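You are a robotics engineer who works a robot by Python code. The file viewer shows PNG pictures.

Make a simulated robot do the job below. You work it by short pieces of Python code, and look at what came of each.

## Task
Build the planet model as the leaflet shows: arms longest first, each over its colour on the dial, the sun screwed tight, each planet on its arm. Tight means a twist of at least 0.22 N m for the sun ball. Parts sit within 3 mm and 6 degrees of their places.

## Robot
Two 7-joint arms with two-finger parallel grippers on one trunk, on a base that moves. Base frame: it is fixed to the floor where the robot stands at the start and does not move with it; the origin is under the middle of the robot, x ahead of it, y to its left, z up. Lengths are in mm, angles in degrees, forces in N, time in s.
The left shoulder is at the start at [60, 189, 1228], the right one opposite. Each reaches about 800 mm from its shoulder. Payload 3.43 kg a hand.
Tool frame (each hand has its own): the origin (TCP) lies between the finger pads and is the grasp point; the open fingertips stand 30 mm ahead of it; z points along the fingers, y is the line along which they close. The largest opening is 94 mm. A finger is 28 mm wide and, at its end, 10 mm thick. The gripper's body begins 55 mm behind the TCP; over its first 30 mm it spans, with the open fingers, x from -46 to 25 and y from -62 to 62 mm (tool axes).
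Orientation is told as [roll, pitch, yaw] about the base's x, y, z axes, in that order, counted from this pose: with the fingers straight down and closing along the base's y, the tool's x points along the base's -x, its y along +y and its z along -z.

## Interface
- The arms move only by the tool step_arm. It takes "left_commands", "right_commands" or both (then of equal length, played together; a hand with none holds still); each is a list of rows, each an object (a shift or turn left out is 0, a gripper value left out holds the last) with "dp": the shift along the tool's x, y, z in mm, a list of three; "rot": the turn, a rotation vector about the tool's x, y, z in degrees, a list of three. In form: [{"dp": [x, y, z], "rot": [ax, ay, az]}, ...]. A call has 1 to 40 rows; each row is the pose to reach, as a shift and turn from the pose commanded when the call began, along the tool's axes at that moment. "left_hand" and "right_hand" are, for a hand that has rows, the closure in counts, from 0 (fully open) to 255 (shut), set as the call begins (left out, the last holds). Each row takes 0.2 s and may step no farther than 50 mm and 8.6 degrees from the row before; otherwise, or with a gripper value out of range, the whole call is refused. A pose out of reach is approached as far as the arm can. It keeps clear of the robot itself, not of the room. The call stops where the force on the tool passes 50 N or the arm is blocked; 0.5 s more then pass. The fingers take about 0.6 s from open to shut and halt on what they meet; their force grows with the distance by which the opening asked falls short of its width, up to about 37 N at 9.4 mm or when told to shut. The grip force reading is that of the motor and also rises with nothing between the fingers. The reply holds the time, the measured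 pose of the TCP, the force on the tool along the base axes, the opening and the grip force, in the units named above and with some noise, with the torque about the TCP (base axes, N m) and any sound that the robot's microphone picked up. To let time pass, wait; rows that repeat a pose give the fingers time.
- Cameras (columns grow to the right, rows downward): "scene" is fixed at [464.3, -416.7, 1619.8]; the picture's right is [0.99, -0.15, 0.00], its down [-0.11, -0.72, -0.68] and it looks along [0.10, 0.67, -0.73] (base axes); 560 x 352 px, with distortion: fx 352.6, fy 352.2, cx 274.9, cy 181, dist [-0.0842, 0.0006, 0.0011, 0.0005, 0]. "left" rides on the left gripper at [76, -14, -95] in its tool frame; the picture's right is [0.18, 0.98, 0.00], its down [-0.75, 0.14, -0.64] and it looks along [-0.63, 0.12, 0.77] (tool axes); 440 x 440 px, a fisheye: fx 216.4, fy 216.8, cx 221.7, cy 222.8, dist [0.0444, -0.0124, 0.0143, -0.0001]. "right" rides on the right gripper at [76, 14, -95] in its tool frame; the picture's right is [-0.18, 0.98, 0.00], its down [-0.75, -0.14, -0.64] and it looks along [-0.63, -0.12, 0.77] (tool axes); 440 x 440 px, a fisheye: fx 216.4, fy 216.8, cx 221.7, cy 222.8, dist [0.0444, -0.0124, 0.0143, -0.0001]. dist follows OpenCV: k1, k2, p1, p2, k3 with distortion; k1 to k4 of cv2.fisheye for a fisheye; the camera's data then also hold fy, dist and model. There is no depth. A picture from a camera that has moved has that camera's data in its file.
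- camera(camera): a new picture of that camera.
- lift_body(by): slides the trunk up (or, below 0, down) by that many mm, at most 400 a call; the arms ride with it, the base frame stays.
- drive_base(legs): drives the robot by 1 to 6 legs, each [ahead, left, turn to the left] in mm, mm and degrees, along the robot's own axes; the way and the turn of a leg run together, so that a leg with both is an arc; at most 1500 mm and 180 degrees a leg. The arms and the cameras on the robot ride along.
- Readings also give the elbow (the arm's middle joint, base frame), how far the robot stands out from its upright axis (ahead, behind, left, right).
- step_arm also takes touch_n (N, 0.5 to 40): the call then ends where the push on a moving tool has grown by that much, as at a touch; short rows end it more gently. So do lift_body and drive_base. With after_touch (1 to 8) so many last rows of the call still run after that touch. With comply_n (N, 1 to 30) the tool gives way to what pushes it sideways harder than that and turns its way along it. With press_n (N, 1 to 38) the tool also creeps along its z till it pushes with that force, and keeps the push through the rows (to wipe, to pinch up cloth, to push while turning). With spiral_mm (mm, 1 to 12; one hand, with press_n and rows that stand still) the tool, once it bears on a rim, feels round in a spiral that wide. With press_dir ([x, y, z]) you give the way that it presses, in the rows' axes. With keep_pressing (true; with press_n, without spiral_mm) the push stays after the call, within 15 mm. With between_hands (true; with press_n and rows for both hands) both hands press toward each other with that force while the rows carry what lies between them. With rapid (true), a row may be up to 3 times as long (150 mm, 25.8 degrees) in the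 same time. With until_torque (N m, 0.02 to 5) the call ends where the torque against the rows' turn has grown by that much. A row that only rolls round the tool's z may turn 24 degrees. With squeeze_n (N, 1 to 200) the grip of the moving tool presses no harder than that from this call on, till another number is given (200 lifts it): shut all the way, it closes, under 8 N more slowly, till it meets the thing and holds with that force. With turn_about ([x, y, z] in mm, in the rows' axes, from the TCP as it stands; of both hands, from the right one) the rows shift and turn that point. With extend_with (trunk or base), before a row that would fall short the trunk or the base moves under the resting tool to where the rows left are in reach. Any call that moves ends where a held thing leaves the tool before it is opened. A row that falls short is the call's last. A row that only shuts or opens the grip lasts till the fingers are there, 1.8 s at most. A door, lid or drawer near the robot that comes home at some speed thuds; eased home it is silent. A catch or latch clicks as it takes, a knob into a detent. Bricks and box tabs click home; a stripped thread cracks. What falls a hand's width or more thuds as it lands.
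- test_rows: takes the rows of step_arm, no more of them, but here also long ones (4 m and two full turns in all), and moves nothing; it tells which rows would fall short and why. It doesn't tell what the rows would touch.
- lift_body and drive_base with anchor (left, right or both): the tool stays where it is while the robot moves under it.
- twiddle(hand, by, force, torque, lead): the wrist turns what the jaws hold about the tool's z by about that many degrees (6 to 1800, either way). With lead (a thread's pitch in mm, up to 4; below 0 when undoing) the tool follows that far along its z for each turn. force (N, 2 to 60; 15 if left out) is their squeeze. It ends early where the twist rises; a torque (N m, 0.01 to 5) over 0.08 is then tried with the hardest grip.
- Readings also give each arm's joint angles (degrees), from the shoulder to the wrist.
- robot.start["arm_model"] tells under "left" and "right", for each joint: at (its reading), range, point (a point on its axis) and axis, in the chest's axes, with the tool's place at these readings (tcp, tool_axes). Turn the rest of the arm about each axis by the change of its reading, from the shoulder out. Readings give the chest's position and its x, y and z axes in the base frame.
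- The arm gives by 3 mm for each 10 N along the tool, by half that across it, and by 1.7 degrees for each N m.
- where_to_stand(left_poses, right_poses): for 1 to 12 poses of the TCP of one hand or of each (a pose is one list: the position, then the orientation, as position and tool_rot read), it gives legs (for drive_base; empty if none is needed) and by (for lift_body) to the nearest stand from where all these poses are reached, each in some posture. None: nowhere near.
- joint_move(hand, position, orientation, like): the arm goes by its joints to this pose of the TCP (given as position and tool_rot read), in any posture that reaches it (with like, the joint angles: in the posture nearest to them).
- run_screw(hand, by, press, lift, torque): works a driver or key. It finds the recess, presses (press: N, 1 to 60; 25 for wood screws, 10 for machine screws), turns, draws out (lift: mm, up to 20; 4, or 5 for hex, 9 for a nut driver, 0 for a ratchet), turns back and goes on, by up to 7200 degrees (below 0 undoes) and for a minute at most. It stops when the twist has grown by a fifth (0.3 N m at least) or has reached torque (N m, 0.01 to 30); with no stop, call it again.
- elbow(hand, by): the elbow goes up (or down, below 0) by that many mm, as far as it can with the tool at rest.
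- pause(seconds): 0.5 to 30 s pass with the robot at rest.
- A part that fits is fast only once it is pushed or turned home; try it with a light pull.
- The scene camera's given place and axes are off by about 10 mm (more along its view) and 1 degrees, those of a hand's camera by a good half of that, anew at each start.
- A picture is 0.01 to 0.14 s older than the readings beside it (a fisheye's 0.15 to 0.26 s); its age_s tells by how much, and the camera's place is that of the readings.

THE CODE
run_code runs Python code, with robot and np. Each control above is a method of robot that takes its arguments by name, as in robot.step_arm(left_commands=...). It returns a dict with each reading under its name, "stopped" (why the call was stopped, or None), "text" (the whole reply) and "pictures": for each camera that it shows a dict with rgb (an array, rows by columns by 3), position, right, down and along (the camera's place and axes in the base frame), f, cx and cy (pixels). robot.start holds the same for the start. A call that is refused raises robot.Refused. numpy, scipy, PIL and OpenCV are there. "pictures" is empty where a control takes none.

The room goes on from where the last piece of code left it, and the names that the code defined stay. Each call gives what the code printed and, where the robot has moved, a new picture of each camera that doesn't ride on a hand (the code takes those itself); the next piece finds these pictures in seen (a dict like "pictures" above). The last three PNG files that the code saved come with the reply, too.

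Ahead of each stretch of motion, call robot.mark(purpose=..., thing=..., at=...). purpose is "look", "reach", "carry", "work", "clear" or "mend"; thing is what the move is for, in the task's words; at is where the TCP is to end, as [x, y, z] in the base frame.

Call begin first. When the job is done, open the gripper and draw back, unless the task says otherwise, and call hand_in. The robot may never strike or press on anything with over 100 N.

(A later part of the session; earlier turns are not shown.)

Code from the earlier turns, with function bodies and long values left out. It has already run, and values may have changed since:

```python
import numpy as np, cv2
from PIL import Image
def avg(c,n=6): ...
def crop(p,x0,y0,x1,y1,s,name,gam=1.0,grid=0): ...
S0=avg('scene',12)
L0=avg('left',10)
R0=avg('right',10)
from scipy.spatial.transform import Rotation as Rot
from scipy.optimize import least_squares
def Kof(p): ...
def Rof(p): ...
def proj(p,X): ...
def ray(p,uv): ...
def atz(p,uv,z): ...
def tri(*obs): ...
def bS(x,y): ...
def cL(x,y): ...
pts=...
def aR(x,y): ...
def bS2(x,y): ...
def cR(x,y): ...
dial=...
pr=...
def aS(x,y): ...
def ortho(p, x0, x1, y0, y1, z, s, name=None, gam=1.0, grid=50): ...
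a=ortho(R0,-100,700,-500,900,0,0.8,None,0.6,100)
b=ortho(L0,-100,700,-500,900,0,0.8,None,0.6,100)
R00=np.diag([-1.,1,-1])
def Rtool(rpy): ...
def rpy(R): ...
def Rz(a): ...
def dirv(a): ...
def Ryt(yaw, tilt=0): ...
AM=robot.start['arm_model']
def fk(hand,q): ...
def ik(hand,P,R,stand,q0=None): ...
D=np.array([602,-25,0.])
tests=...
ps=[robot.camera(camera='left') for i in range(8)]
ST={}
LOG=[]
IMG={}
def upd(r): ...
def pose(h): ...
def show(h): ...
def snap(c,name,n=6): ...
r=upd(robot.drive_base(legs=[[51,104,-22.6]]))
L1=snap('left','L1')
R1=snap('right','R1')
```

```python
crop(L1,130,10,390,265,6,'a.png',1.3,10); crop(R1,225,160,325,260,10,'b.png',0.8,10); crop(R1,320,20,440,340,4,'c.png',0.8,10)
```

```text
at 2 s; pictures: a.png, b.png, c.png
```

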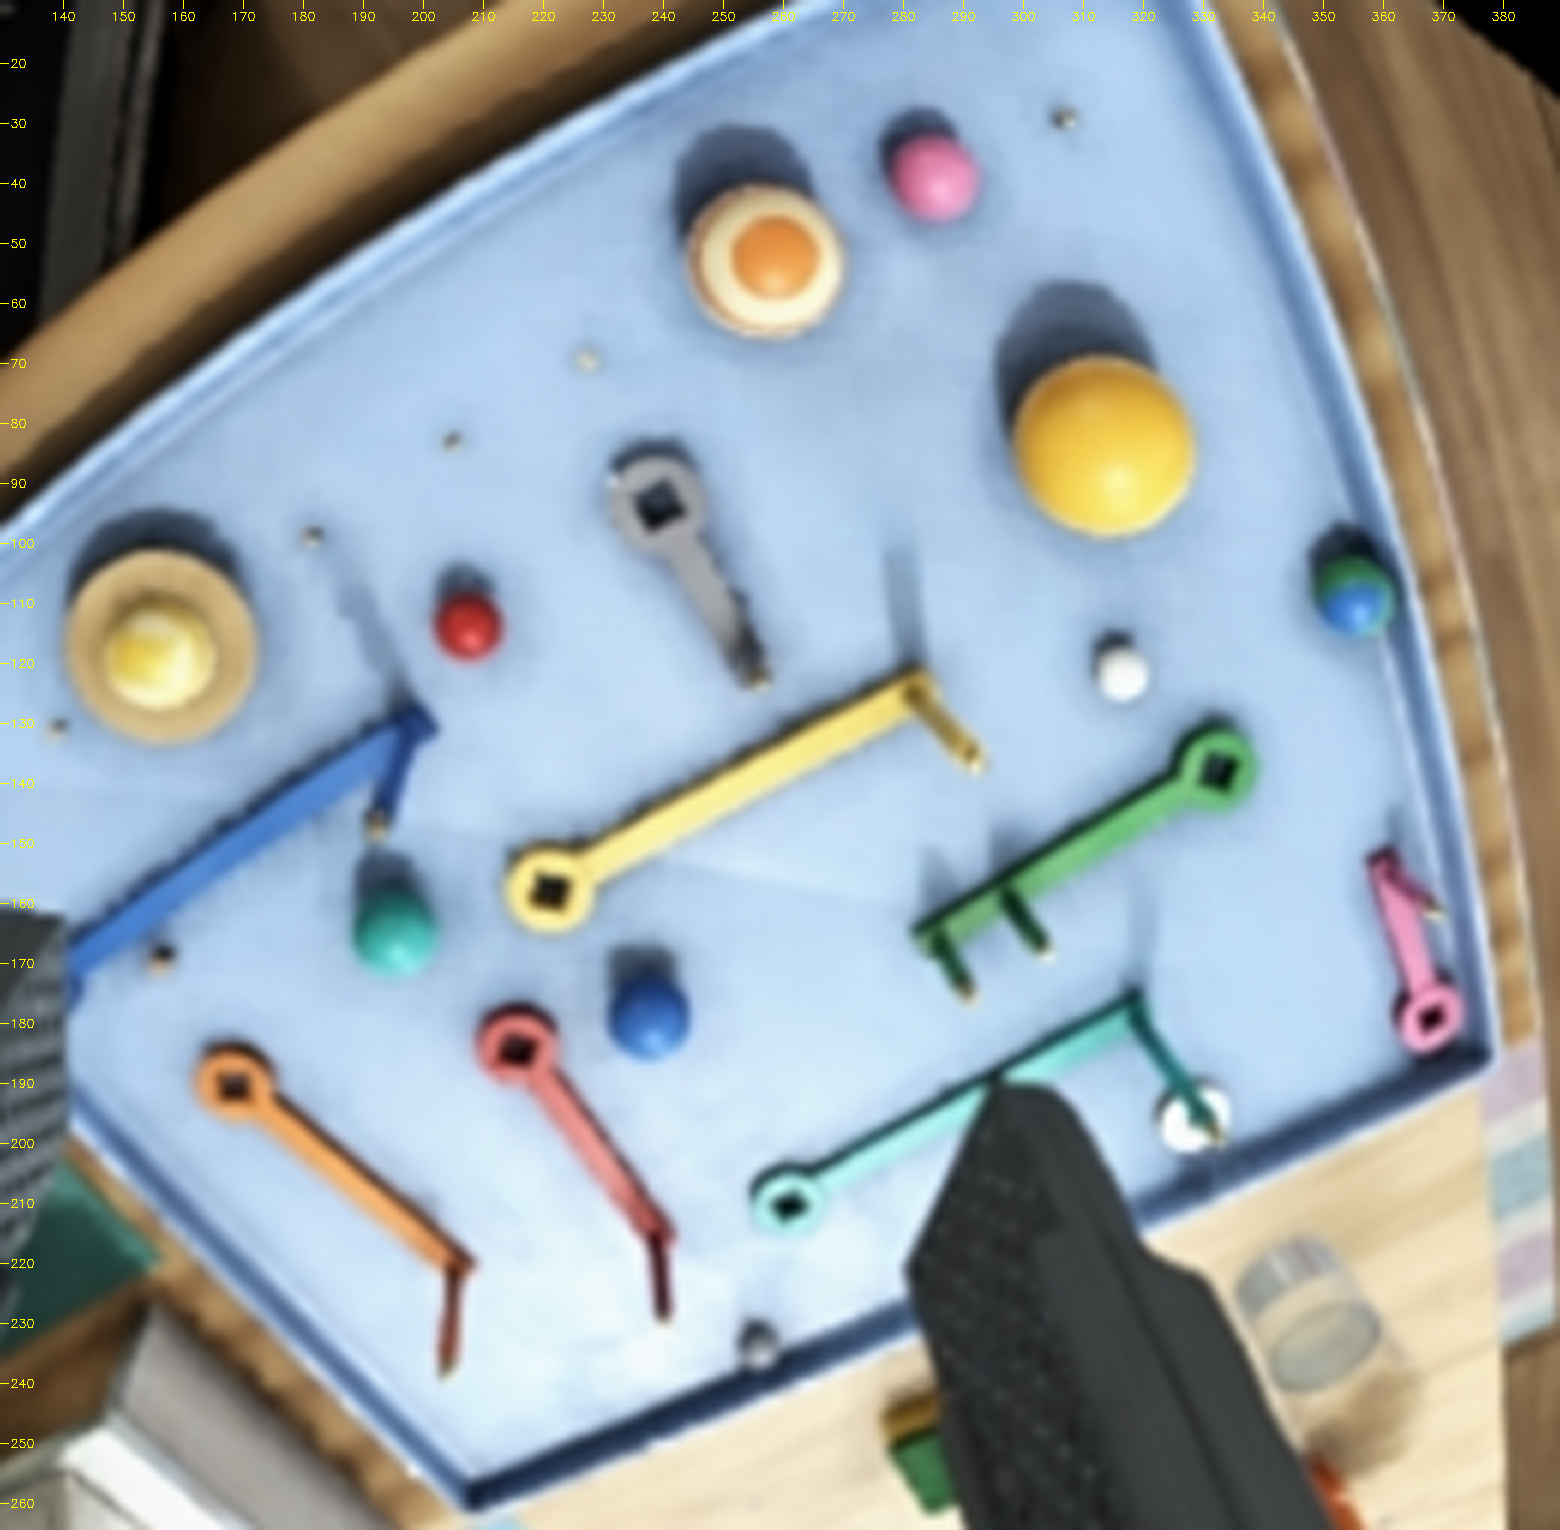

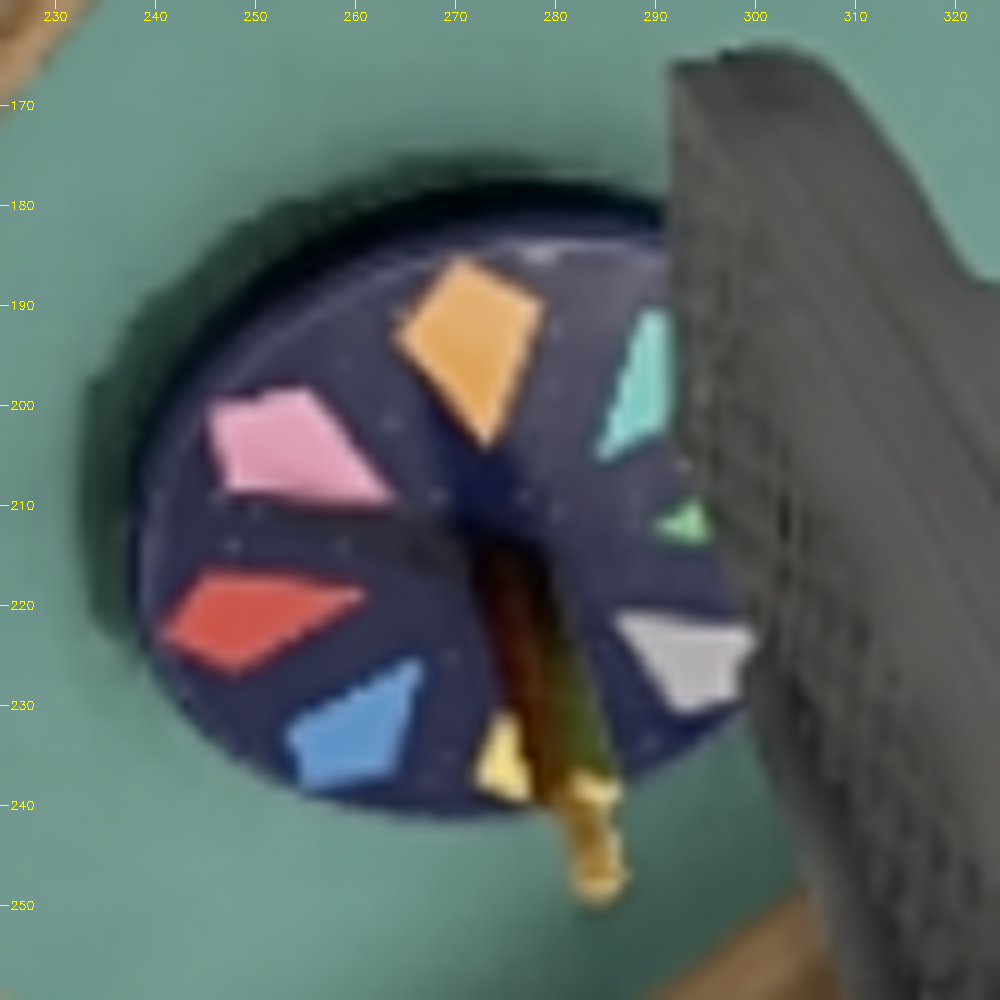

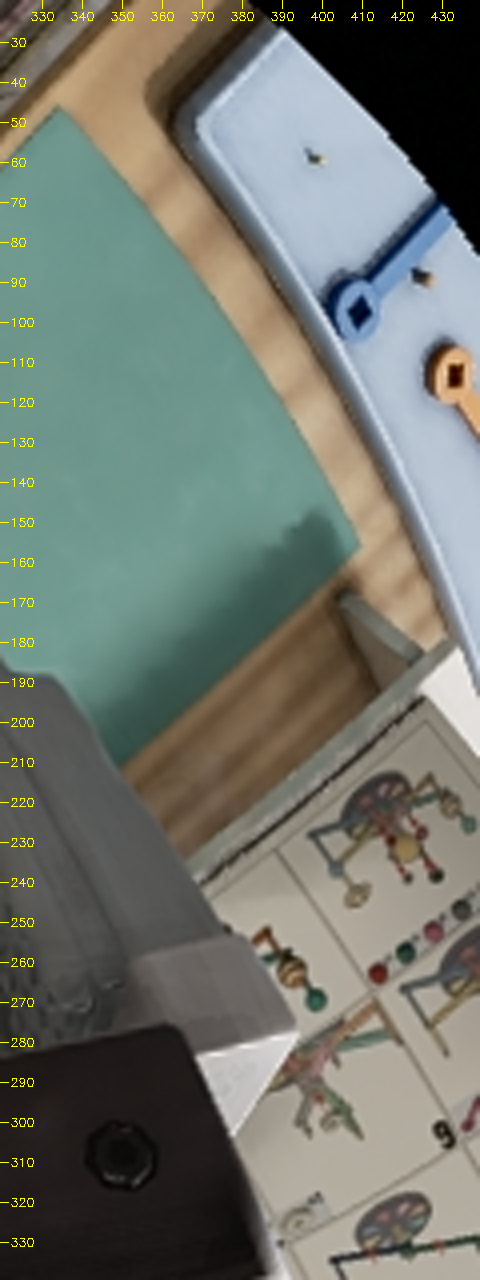

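```python
OBS={}
def ob(img,name,uv,s=0.4): OBS[(img,name)]=(np.array(uv,float),s)
for k,(a,b) in pts.items(): ob('S0',k,a); ob('L0',k,b)
for k,(a,b) in dial.items(): ob('R0',k,a,0.5); ob('S0',k,b,0.5)
for k,(a,b) in pr.items(): ob('R0',k,a); ob('S0',k,b)
def aL1(x,y): return (130+x/6-.5,10+y/6-.5)
for k,xy in {'sun':(1104,446),'venus':(934,178),'jup':(766,262),'mars':(468,626),'nep':(649,1016),'ura':(395,932),'greyhub':(659,503),'yelhub':(550,890),'greenhub':(1217,772),'redhub':(517,1050),'orhub':(234,1086),'tealhub':(789,1205),'pinkhub':(1430,1017),'washer':(1195,1118),'merc':(759,1346),'earth':(1354,596),'moon':(1121,673),'sat':(161,648),
  'bluepin':(377,829),'yelpin':(977,765),'tealpin':(1218,1138),'orpin':(446,1376),'redpin':(664,1326),'greenpin':(1046,956),'moonpin':(971,996),'greypin':(761,683),'pinkpin':(1436,914),
  'bluebase':(411,722),'yelbase':(913,690),'tealbase':(1131,1006),'orbase':(457,1264),'redbase':(657,1236),'greenbase':(1008,895),'moonbase':(938,936),'pinkbase':(1384,863),'greybase':(742,650),
  'peg1':(1064,118),'peg2':(587,360),'peg3':(452,440),'peg4':(313,536),'peg5':(58,727),'pegB':(161,957)}.items(): ob('L1',k,aL1(*xy),0.4 if not k.endswith(('pin','base')) else 0.7)
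for k,xy in {'earth':(505,231),'sat':(468,752),'bluepin':(545,452),'yelpin':(563,300),'tealpin':(816,160),'orpin':(1072,542),'redpin':(1034,445),'greenpin':(721,295),'moonpin':(755,325),'pinkpin':(700,146),
  'bluebase':(570,655),'yelbase':(577,425),'tealbase':(820,295),'orbase':(1068,655),'redbase':(1030,533),'greenbase':(722,370),'moonbase':(757,400),'pinkbase':(703,190),'greybase':(548,495),
  'peg1':(219,381),'peg2':(339,567),'peg3':(377,626),'peg4':(421,694),'peg5':(521,851),'peg6':(569,924),'pegB':(734,811)}.items(): ob('S0',k,bS(*xy),0.4 if not k.endswith(('pin','base')) else 0.7)
for k,xy in {'moon':(1037,653),'ura':(377,657),'bluepin':(394,711),'yelpin':(868,770),'tealpin':(978,1010),'greenpin':(891,852),'moonpin':(821,865),'redpin':(507,993),'greypin':(736,625),'pinkpin':(1230,875),'peg1':(1178,262),'peg2':(692,325),'peg3':(555,345),'peg4':(411,367),'pegB':(169,598)}.items(): ob('L0',k,cL(*xy),0.6)
for k,xy in {'sat':(591,326),'orpin':(501,1192),'redpin':(667,1122),'peg4':(706,234),'peg5':(404,376),'peg6':(264,443),'pegB':(362,676)}.items(): ob('R0',k,cR(*xy),0.6)
def bR1(x,y): return (225+x/10-.5,160+y/10-.5)
for k,xy in {'or_o':(461,255),'or_i':(487,450),'pk_o':(208,405),'pk_i':(397,500),'rd_o':(158,636),'rd_i':(370,595),'bl_o':(303,789),'bl_i':(423,656),'gy_i':(613,613),'tl_i':(597,463),'top':(598,880)}.items(): ob('R1',k,bR1(*xy),0.5)
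def cR1(x,y): return (320+x/4-.5,20+y/4-.5)
for k,xy in {'bluehub':(359,313),'orhub':(456,376),'peg6':(316,157),'pegB':(422,278),'mat1':(59,105),'mat2':(360,546)}.items(): ob('R1',k,cR1(*xy),0.5)
def f2(x,y): return (x/2-.5,y/2-.5)
def f3(x,y): return (x/3-.5,y/3-.5)
ob('R0','mat1',f2(650,254),.6); ob('S0','mat1',f3(646,680),.6); ob('S0','mat2',f3(886,573),.6); ob('S0','mat3',f3(1193,948),.6); ob('R0','mat3',f2(387,581),.7); ob('R1','mat3',f3(792,835),.6); ob('L1','mat1',f3(228,397),.6); ob('L1','mat2',f3(471,661),.6); ob('L0','mat1',f2(153,371),.6); ob('L1','peg6',f3(374,433),.5)
MOUNT={'left':np.zeros(6),'right':np.zeros(6),'scene':np.zeros(6)}; DEL={}; LM={}
def cal(name,mount=None,dl=None):
    p=IMG[name] if isinstance(name,str) else name
    m=MOUNT[p['cam']] if mount is None else mount
    d=(DEL.get(name,np.zeros(6)) if isinstance(name,str) else np.zeros(6)) if dl is None else dl
    R=Rof(p); pos=p['position']+R@m[:3]; R=R@Rot.from_rotvec(np.radians(m[3:])).as_matrix()
    if p['cam']!='scene':
        Q=Rot.from_rotvec(np.radians(d[3:])).as_matrix(); pos=p['tcp']+Q@(pos-p['tcp'])+d[:3]; R=Q@R
    q=dict(p); q.update(position=pos,right=R[:,0],down=R[:,1],along=R[:,2]); return q
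SAMEZ=[[k for k in ['bluehub','tealhub','yelhub','orhub','redhub','greenhub','pinkhub','greyhub']],[k for k in dial if k!='top'],['mat1','mat2','mat3'],['peg%d'%i for i in range(1,7)]]
LOOSE={'L0':(2,0.3),'R0':(2,0.3)}
def BA(verbose=True):
    names=sorted({k[1] for k in OBS if sum(1 for j in OBS if j[1]==k[1])>=2}); imgs=sorted({k[0] for k in OBS})
    for n in names:
        if n not in LM: LM[n]=tri(*[(cal(k[0]),v[0]) for k,v in OBS.items() if k[1]==n])[0]
    cams=['left','right','scene']; hi=[i for i in imgs if IMG[i]['cam']!='scene']
    x0=np.r_[np.concatenate([MOUNT[c] for c in cams]),np.concatenate([DEL.get(i,np.zeros(6)) for i in hi]),np.concatenate([LM[n] for n in names])]
    per={i:[(names.index(k[1]),v) for k,v in OBS.items() if k[0]==i and k[1] in names] for i in imgs}
    def un(x):
        return {c:x[6*i:6*i+6] for i,c in enumerate(cams)},{n:x[18+6*i:24+6*i] for i,n in enumerate(hi)},x[18+6*len(hi):].reshape(-1,3)
    def f(x):
        M,Dl,X=un(x); res=[]
        for i in imgs:
            p=cal(i,M[IMG[i]['cam']],Dl.get(i,np.zeros(6)))
            uv=proj(p,X[[a for a,_ in per[i]]]); res.append(((uv-np.array([v[0] for _,v in per[i]]))/np.array([v[1] for _,v in per[i]])[:,None]).ravel())
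        for c in cams: res.append(M[c]/(np.array([4,4,4,.5,.5,.5]) if c!='scene' else np.array([8,8,15,1,1,1])))
        for i in hi:
            a,b=LOOSE.get(i,(0.4,0.1)); res.append(Dl[i]/np.array([a,a,min(a,0.6),min(b,.12),min(b,.12),b]))
        for g in SAMEZ:
            z=np.array([X[names.index(n),2] for n in g if n in names]); res.append((z-z.mean())/0.2)
        return np.concatenate(res)
    s=least_squares(f,x0,loss='soft_l1',f_scale=2.0,x_scale='jac')
    M,Dl,X=un(s.x); MOUNT.update(M); DEL.update(Dl); LM.update({n:X[i] for i,n in enumerate(names)})
    cov=np.linalg.pinv(s.jac.T@s.jac); sd=np.sqrt(np.diag(cov))
    if verbose:
        for i,c in enumerate(cams): print(c,MOUNT[c],'sd',sd[6*i:6*i+6])
        for i in imgs:
            e=proj(cal(i),X[[a for a,_ in per[i]]])-np.array([v[0] for _,v in per[i]]); e=np.linalg.norm(e,axis=1)
            print(i,DEL.get(i,''),'rms %.2f'%np.sqrt((e**2).mean()),[(names[per[i][j][0]],round(e[j],1)) for j in np.where(e>1.0)[0]])
    return dict(zip(names,sd[18+6*len(hi):].reshape(-1,3)))
SD=BA()
for n in SD: print('%-10s'%n,LM[n],SD[n])
for a in ['blue','teal','yel','or','red','green','pink','grey']:
    d=LM[a+'pin']-LM[a+'hub']; print(a,np.hypot(*d[:2]).round(1),d[2].round(1),np.degrees(np.arctan2(d[1],d[0])).round(1))
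```

```text
left [-1.11  1.26  0.6  -0.29  0.08 -0.86] sd [3.85 3.15 3.04 0.19 0.27 0.27]
right [ 0.64  0.28  1.13 -0.07 -0.1   0.03] sd [2.59 2.86 2.74 0.22 0.26 0.27]
scene [  4.52   2.05 -14.14  -0.19   0.59   0.61] sd [5.07 4.38 7.31 0.2  0.27 0.26]
L0 [ 1.29  1.41  0.25  0.01 -0.03 -0.  ] rms 0.40 [('bluepin', np.float64(1.7))]
L1 [-0.06 -0.04 -0.11 -0.02  0.01  0.02] rms 0.20 []
R0 [-0.06  0.98 -0.2   0.02 -0.02  0.1 ] rms 0.33 [('mat3', np.float64(1.2))]
R1 [-0.   -0.04  0.08 -0.01  0.01 -0.02] rms 0.32 []
S0  rms 0.62 [('bluepin', np.float64(3.8)), ('pinkpin', np.float64(1.3)), ('mat1', np.float64(1.0))]
bl_i       [629.55 -53.36 796.85] [3.88 3.41 4.41]
bl_o       [649.99 -92.07 796.85] [4.07 3.65 4.41]
bluebase   [457.87 458.51 782.97] [3.53 3.96 5.2 ]
bluehub    [517.49 306.94 789.22] [3.21 3.17 4.33]
bluepin    [457.16 460.42 879.48] [3.51 3.82 5.17]
earth      [450.44 759.51 794.34] [4.39 6.56 5.63]
gr_o       [638.04  41.08 796.87] [3.98 3.22 4.41]
greenbase  [546.63 640.77 786.46] [4.69 5.47 5.94]
greenhub   [509.12 714.5  789.21] [4.38 5.69 4.33]
greenpin   [547.72 640.27 831.33] [4.56 5.18 4.78]
greybase   [454.08 562.13 785.  ] [3.86 4.62 5.72]
greyhub    [404.8  544.15 789.18] [3.42 4.28 4.33]
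greypin    [456.55 563.78 814.99] [4.01 4.49 5.3 ]
gy_i       [641.17 -14.87 796.83] [3.95 3.28 4.41]
gy_o       [681.35   6.73 796.84] [4.3  3.39 4.41]
jup        [341.16 583.16 802.43] [3.46 4.5  4.36]
mars       [430.33 483.37 790.34] [3.33 3.91 4.43]
mat1       [387.66 200.29 775.96] [2.65 2.79 4.49]
mat2       [651.25 298.88 775.97] [4.13 3.53 4.5 ]
mat3       [ 819.57 -148.08  775.98] [5.48 4.53 4.5 ]
merc       [731.69 536.13 790.26] [5.11 4.74 4.61]
moon       [472.93 679.74 790.03] [4.28 5.47 5.48]
moonbase   [559.62 616.23 785.08] [4.64 5.23 5.73]
moonpin    [559.27 615.74 831.41] [4.57 4.99 4.82]
nep        [569.24 514.32 794.41] [3.98 4.26 4.4 ]
or_i       [589.12 -19.17 796.87] [3.57 3.16 4.41]
or_o       [546.8   -5.83 796.84] [3.27 3.01 4.41]
orbase     [670.02 422.32 784.62] [4.71 4.2  5.1 ]
orhub      [570.6  363.65 789.22] [3.57 3.47 4.33]
orpin      [669.86 422.48 848.95] [4.45 4.02 4.28]
peg1       [305.82 675.59 783.74] [3.8  5.26 4.29]
peg2       [360.65 532.1  783.73] [3.34 4.2  4.29]
peg3       [375.99 490.28 783.74] [3.24 3.94 4.29]
peg4       [393.94 444.26 783.74] [3.13 3.7  4.28]
peg5       [430.37 347.11 783.73] [3.   3.29 4.29]
peg6       [446.41 305.8  783.73] [2.94 3.12 4.29]
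pegB       [517.46 353.44 785.06] [3.32 3.38 4.38]
pinkbase   [550.3 786.6 785.8] [5.47 7.72 7.11]
pinkhub    [614.78 815.96 789.21] [5.35 6.78 4.33]
pinkpin    [553.53 787.48 819.83] [5.22 6.68 5.19]
pk_i       [590.54 -40.08 796.84] [3.58 3.24 4.41]
pk_o       [551.53 -60.9  796.83] [3.34 3.25 4.41]
rd_i       [608.09 -54.93 796.85] [3.72 3.36 4.41]
rd_o       [595.24 -96.93 796.83] [3.66 3.54 4.41]
redbase    [669.45 502.4  785.66] [4.98 4.6  5.27]
redhub     [576.28 467.09 789.2 ] [3.87 4.   4.33]
redpin     [668.45 502.48 839.64] [4.68 4.41 4.38]
sat        [413.08 393.61 797.47] [3.04 3.46 4.29]
sun        [400.52 671.51 803.81] [3.86 5.21 4.45]
tealbase   [597.5  688.03 786.02] [5.3  6.1  6.17]
tealhub    [661.27 554.64 789.21] [4.65 4.7  4.33]
tealpin    [599.56 688.26 866.43] [5.06 5.63 4.6 ]
tl_i       [603.4   -2.07 796.84] [3.66 3.13 4.41]
tl_o       [582.03  36.28 796.85] [3.56 3.06 4.41]
top        [615.87 -27.78 885.73] [3.79 3.19 4.  ]
ura        [522.56 437.79 794.2 ] [3.53 3.76 4.34]
venus      [321.7  634.09 791.34] [3.64 4.89 4.46]
washer     [649.27 717.76 787.2 ] [5.25 5.96 4.79]
yelbase    [473.72 613.52 783.27] [4.11 5.11 5.88]
yelhub     [519.93 490.14 789.23] [3.65 4.05 4.33]
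yelpin     [474.63 613.47 856.08] [3.99 4.81 4.46]
blue 164.9 90.3 111.5
teal 147.2 77.2 114.8
yel 131.4 66.8 110.2
or 115.4 59.7 30.7
red 98.7 50.4 21.0
green 83.7 42.1 -62.5
pink 67.6 30.6 -155.1
grey 55.3 25.8 20.8
at 2 s; pictures: none, as the robot has not moved
```

```python
r1=cal('R1'); s0=cal('S0'); l1=cal('L1')
print('cabinet floor',atz(r1,f3(335,220),0),atz(r1,f3(205,610),0))
for z in (700,800,900): print(z,atz(r1,f3(140,265),z),atz(r1,f3(97,768),z))
print('stand corner',tri((s0,aS(25,555)),(r1,cR1(457,645)),(l1,f3(440,740))))
print('leaf BL',tri((s0,aS(68,590)),(r1,cR1(426,698)),(l1,f3(422,768))))
BL=tri((s0,aS(68,590)),(r1,cR1(426,698)),(l1,f3(422,768)))[0]
BR=atz(s0,aS(648,1250),BL[2]); e=(BR-BL)/np.linalg.norm(BR-BL)
d=ray(s0,aS(385,65)); TL=s0['position']+d*((BL-s0['position'])@e)/(d@e)
print(BL,BR,TL,np.degrees(np.arctan2(e[1],e[0])))
LEAF=(BL,e,(TL-BL)/np.linalg.norm(TL-BL),np.linalg.norm(BR-BL),np.linalg.norm(TL-BL))
print('table edge',atz(r1,f3(492,737),774),atz(r1,f3(1060,50),774))
print('cam in S0',proj(s0,[272.9,42.3,1133.2])*3)

def plan(start,wps,v=42,w=8.0,rad=60,acc=3.0,vend=None):
    """start,wps: [x,y,z,roll,pitch,yaw] (yaw unwrapped). rounded corners, eased speed. returns list of 6-vectors"""
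    W=np.array([start]+list(wps),float)
    def ln(a,b): return max(np.linalg.norm(a[:3]-b[:3]),1e-6)
    path=[W[0]]
    for i in range(1,len(W)-1):
        r=rad[i-1] if hasattr(rad,'__len__') else rad
        fa=min(r/ln(W[i-1],W[i]),0.5 if i>1 else 0.9); fb=min(r/ln(W[i],W[i+1]),0.5 if i<len(W)-2 else 0.9)
        A=W[i]+(W[i-1]-W[i])*fa; B=W[i]+(W[i+1]-W[i])*fb
        path+= [path[-1]+(A-path[-1])*t for t in np.linspace(0,1,40)[1:]]
        path+= [(1-t)**2*A+2*t*(1-t)*W[i]+t*t*B for t in np.linspace(0,1,40)[1:]]
    a=path[-1]; path+=[a+(W[-1]-a)*t for t in np.linspace(0,1,40)[1:]]
    path=np.array(path); Rs=Rot.from_euler('xyz',path[:,3:],degrees=True)
    ds=np.maximum(np.linalg.norm(np.diff(path[:,:3],axis=0),axis=1)/v,np.degrees((Rs[1:]*Rs[:-1].inv()).magnitude())/w)
    s=np.r_[0,np.cumsum(ds+1e-9)]; T=s[-1]
    ta=min(acc,max(T,1e-3)*1.0); n=max(int(np.ceil(T+ta)),1)
    t=np.linspace(0,n,2001); ta=min(acc,n/2); vel=np.minimum(np.minimum(t/ta,(n-t)/ta),1); c=np.r_[0,np.cumsum((vel[1:]+vel[:-1])/2)]; c*=T/c[-1]
    sk=np.interp(np.arange(1,n+1),t,c)
    return [np.array([np.interp(x,s,path[:,j]) for j in range(6)]) for x in sk]
YAW={'left':-22.4,'right':-22.3}
def cur(h):
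    a=np.r_[ST[h+'_position'],ST[h+'_tool_rot']].astype(float); a[5]+=360*np.round((YAW[h]-a[5])/360); return a
def rows_of(h,P,base=None):
    b=cur(h) if base is None else base; p0=b[:3]; R0_=Rtool(b[3:])
    return [{'dp':(R0_.T@(x[:3]-p0)).round(3).tolist(),'rot':np.degrees(Rot.from_matrix(R0_.T@Rtool(x[3:])).as_rotvec()).round(3).tolist()} for x in P]
def cnt(w): return int(round(255*(1-w/94)))
def run(L=None,R=None,lw=None,rw=None,test=False,hold=0,**kw):
    n=max(len(L or []),len(R or []))+hold; a={}
    for h,P,w in(('left',L,lw),('right',R,rw)):
        if P is not None:
            P=list(P)+[P[-1]]*(n-len(P)); a[h+'_commands']=rows_of(h,P)
            if w is not None and not test: a[h+'_hand']=cnt(w)
    if test:
        r=robot.test_rows(**a); print(n,'rows',r['text']); return r
    r=upd(robot.step_arm(**a,**kw))
    for h,P in(('left',L),('right',R)):
        if P is not None:
            YAW[h]=P[-1][5]; show(h); print('   err',cur(h)-P[-1])
    extra=[l for l in r['text'].split('\n') if l.split(':')[0] not in ST or l.startswith(('sound','stopped'))]
    if extra: print('   ',extra)
    return r
STAND=(72,92.5,-22.5,1227)
POST=np.array([616,-28,0.])
d=dirv(48); Rr=Ryt(48,70); camp=POST-300*d+[0,0,925]; tcp=camp-Rr@np.array([76,14,-95.])
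print(tcp,ik('right',tcp,Rr,STAND))
PR=plan(cur('right'),[np.r_[tcp+[-30,0,60],0,-50,28],np.r_[tcp,0,-70,48]])
g=LM['bluehub']+66*dirv(111.5)
PL=plan(cur('left'),[[g[0],g[1],960,0,0,100],[g[0],g[1],875,0,0,111.5]],rad=50)
run(PL,PR,test=True)
```

```text
cabinet floor [   2.71 -425.6     0.  ] [  346.14 -1350.34     0.  ]
700 [ 115.27 -283.58  700.  ] [ 361.31 -928.7   700.  ]
800 [ 167.18 -211.62  800.  ] [ 356.33 -707.58  800.  ]
900 [ 219.08 -139.67  900.  ] [ 351.34 -486.46  900.  ]
stand corner (array([657.95, 292.67, 862.84]), array([2.05, 1.22, 1.3 ]))
leaf BL (array([676.15, 267.34, 866.76]), array([2.69, 0.85, 2.61]))
[676.15 267.34 866.76] [ 820.06 -116.42  866.76] [ 811.31  318.02 1121.06] -69.44352523253951
table edge [ 571.86 -296.06  774.  ] [355.88 252.92 774.  ]
cam in S0 [[399.99 572.21]]
[ 502.79 -174.65  963.92] (array([ 10.97,  56.02,  30.54,  81.14, -86.12, -68.57,  13.08]), np.float64(2.057687683505905e-05), np.float64(1.2272989667546628e-05))
21 rows every row is in reach
at 2 s; pictures: scene
```

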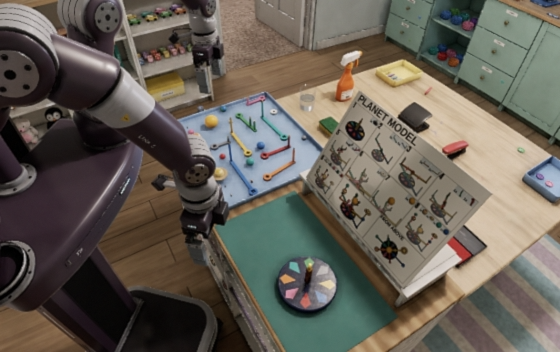

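```python
robot.mark(purpose='reach',thing='blue arm (longest)',at=[float(g[0]),float(g[1]),875])
run(PL,PR,lw=32,rw=2)
L2=snap('left','L2'); R2=snap('right','R2')
crop(L2,0,0,440,440,3,'a.png',1.1,20); crop(R2,0,0,440,440,3,'b.png',0.8,20)
```

```text
left pos [491.9, 366.5, 876.8] rot [-0.2, 0.0, 111.4] F [0.0, -0.3, -0.2] M [-0.01, 0.02, 0.0] w 31.9 ff 0.2 q [45.5, 42.5, 32.5, 102.3, 2.2, 2.4, 86.2] stop None t 7.3
   err [-1.4  -1.84  1.8  -0.2   0.   -0.1 ]
right pos [499.0, -177.2, 963.3] rot [0.0, -69.9, 47.8] F [0.1, -0.2, -0.1] M [0.0, -0.05, -0.02] w 1.2 ff 0.1 q [11.7, 42.9, 59.2, 57.7, -89.8, -68.5, 21.6] stop None t 7.3
   err [-3.79 -2.55 -0.62  0.    0.1  -0.2 ]
at 7 s; pictures: scene, a.png, b.png
```

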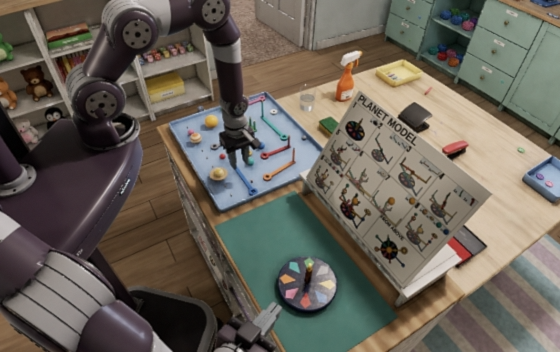

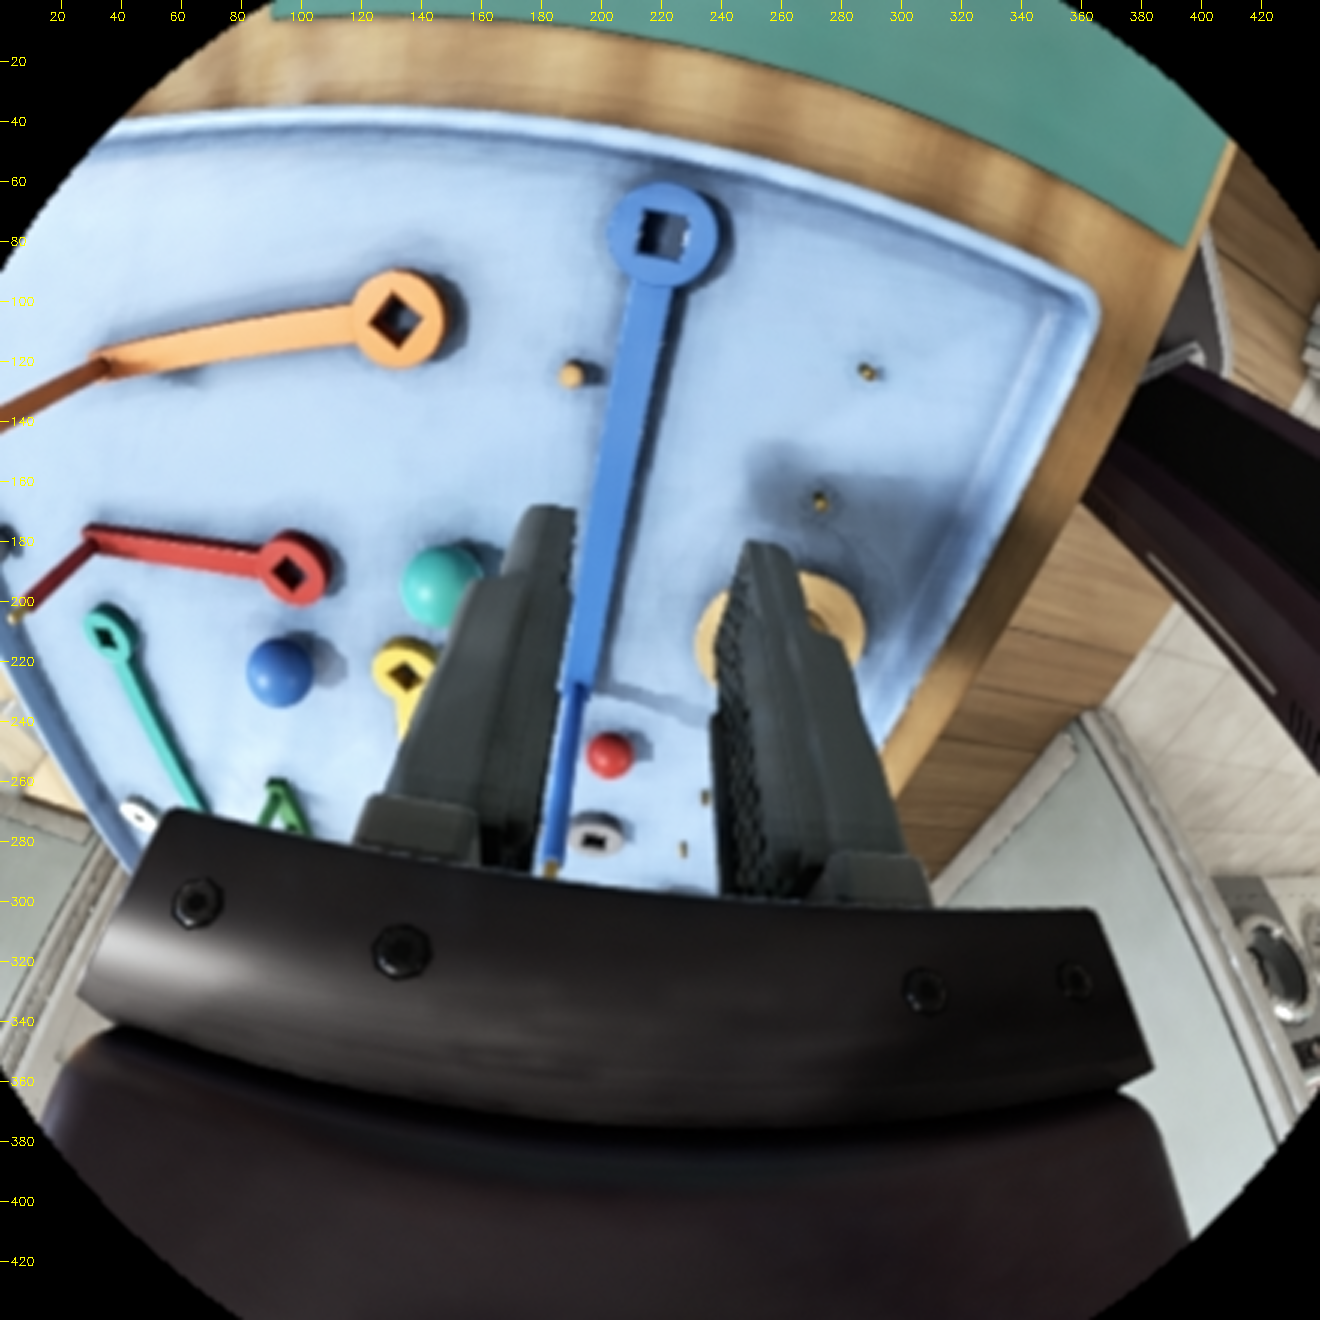

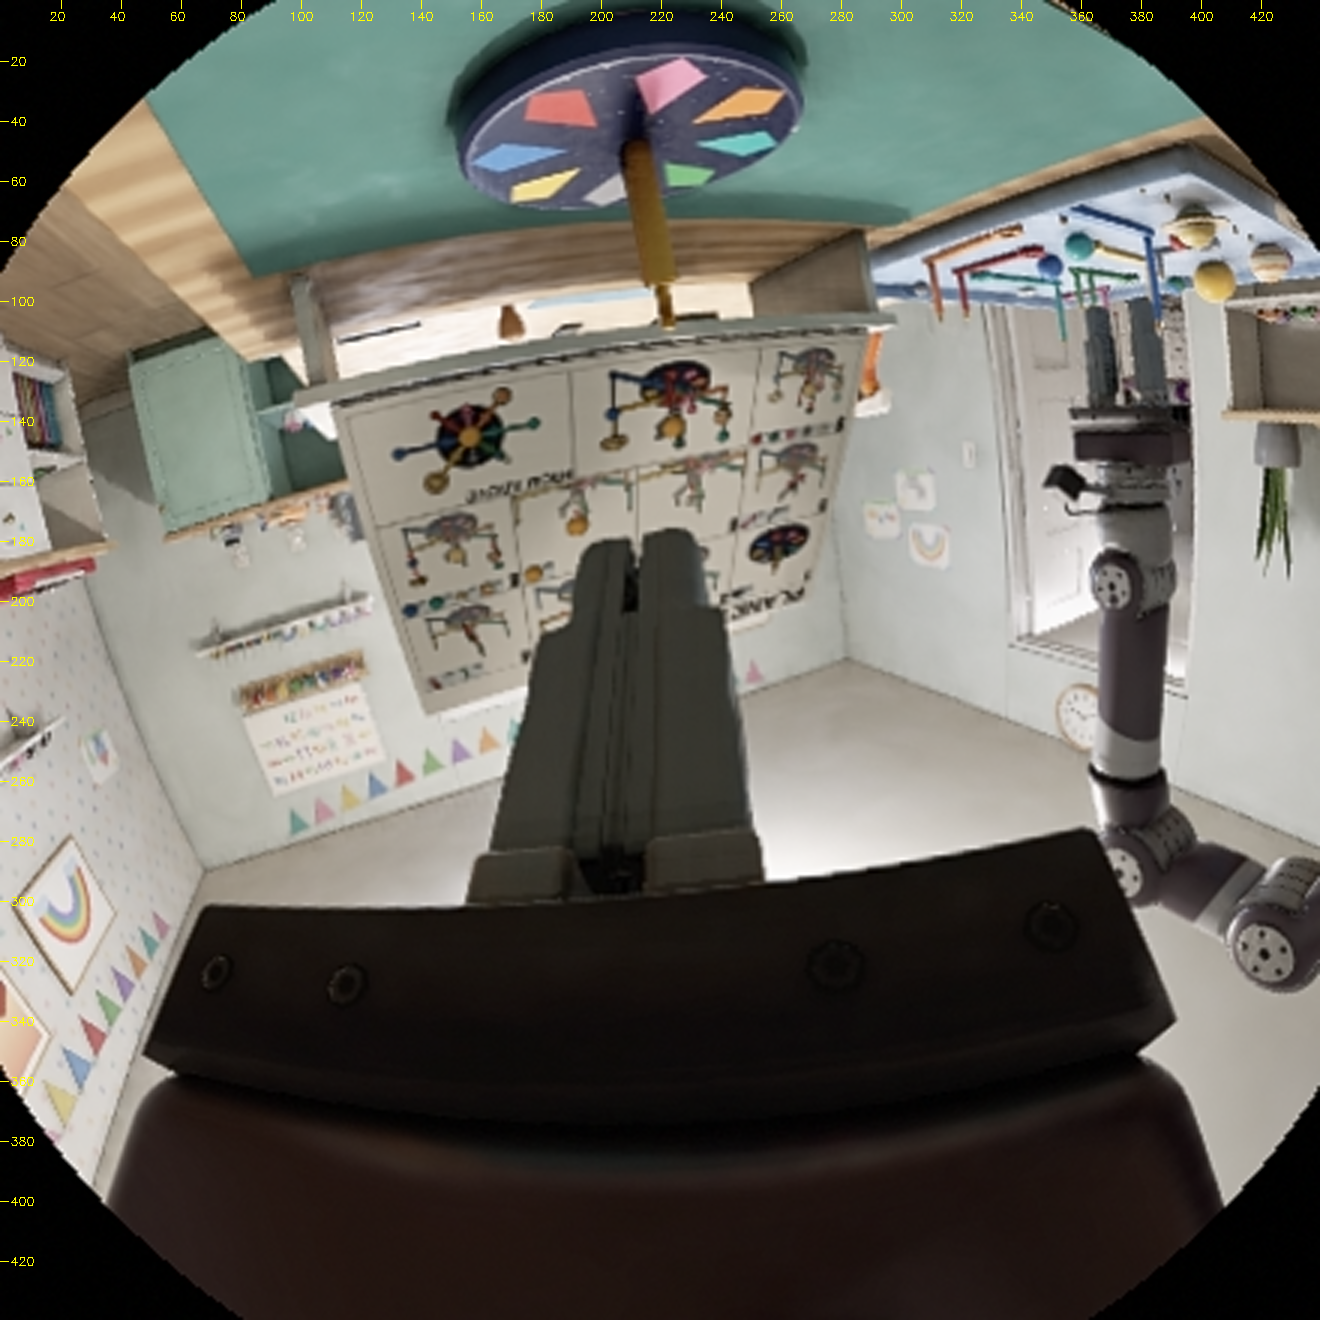

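```python
print(ST['robot x, y, heading'],ST['chest position'],ST['chest axes'])
crop(L2,0,50,310,300,5,'a.png',1.3,10); crop(R2,145,5,275,125,10,'b.png',0.7,10); crop(R2,290,45,440,125,10,'c.png',1,10)
```

```text
[72.3, 92.0, -22.4] [73.3, 92.6, 1228.1] [[0.924, -0.3823, -0.0016], [0.3823, 0.924, -0.0006], [0.0017, 0.0, 1.0]]
at 7 s; pictures: a.png, b.png, c.png
```

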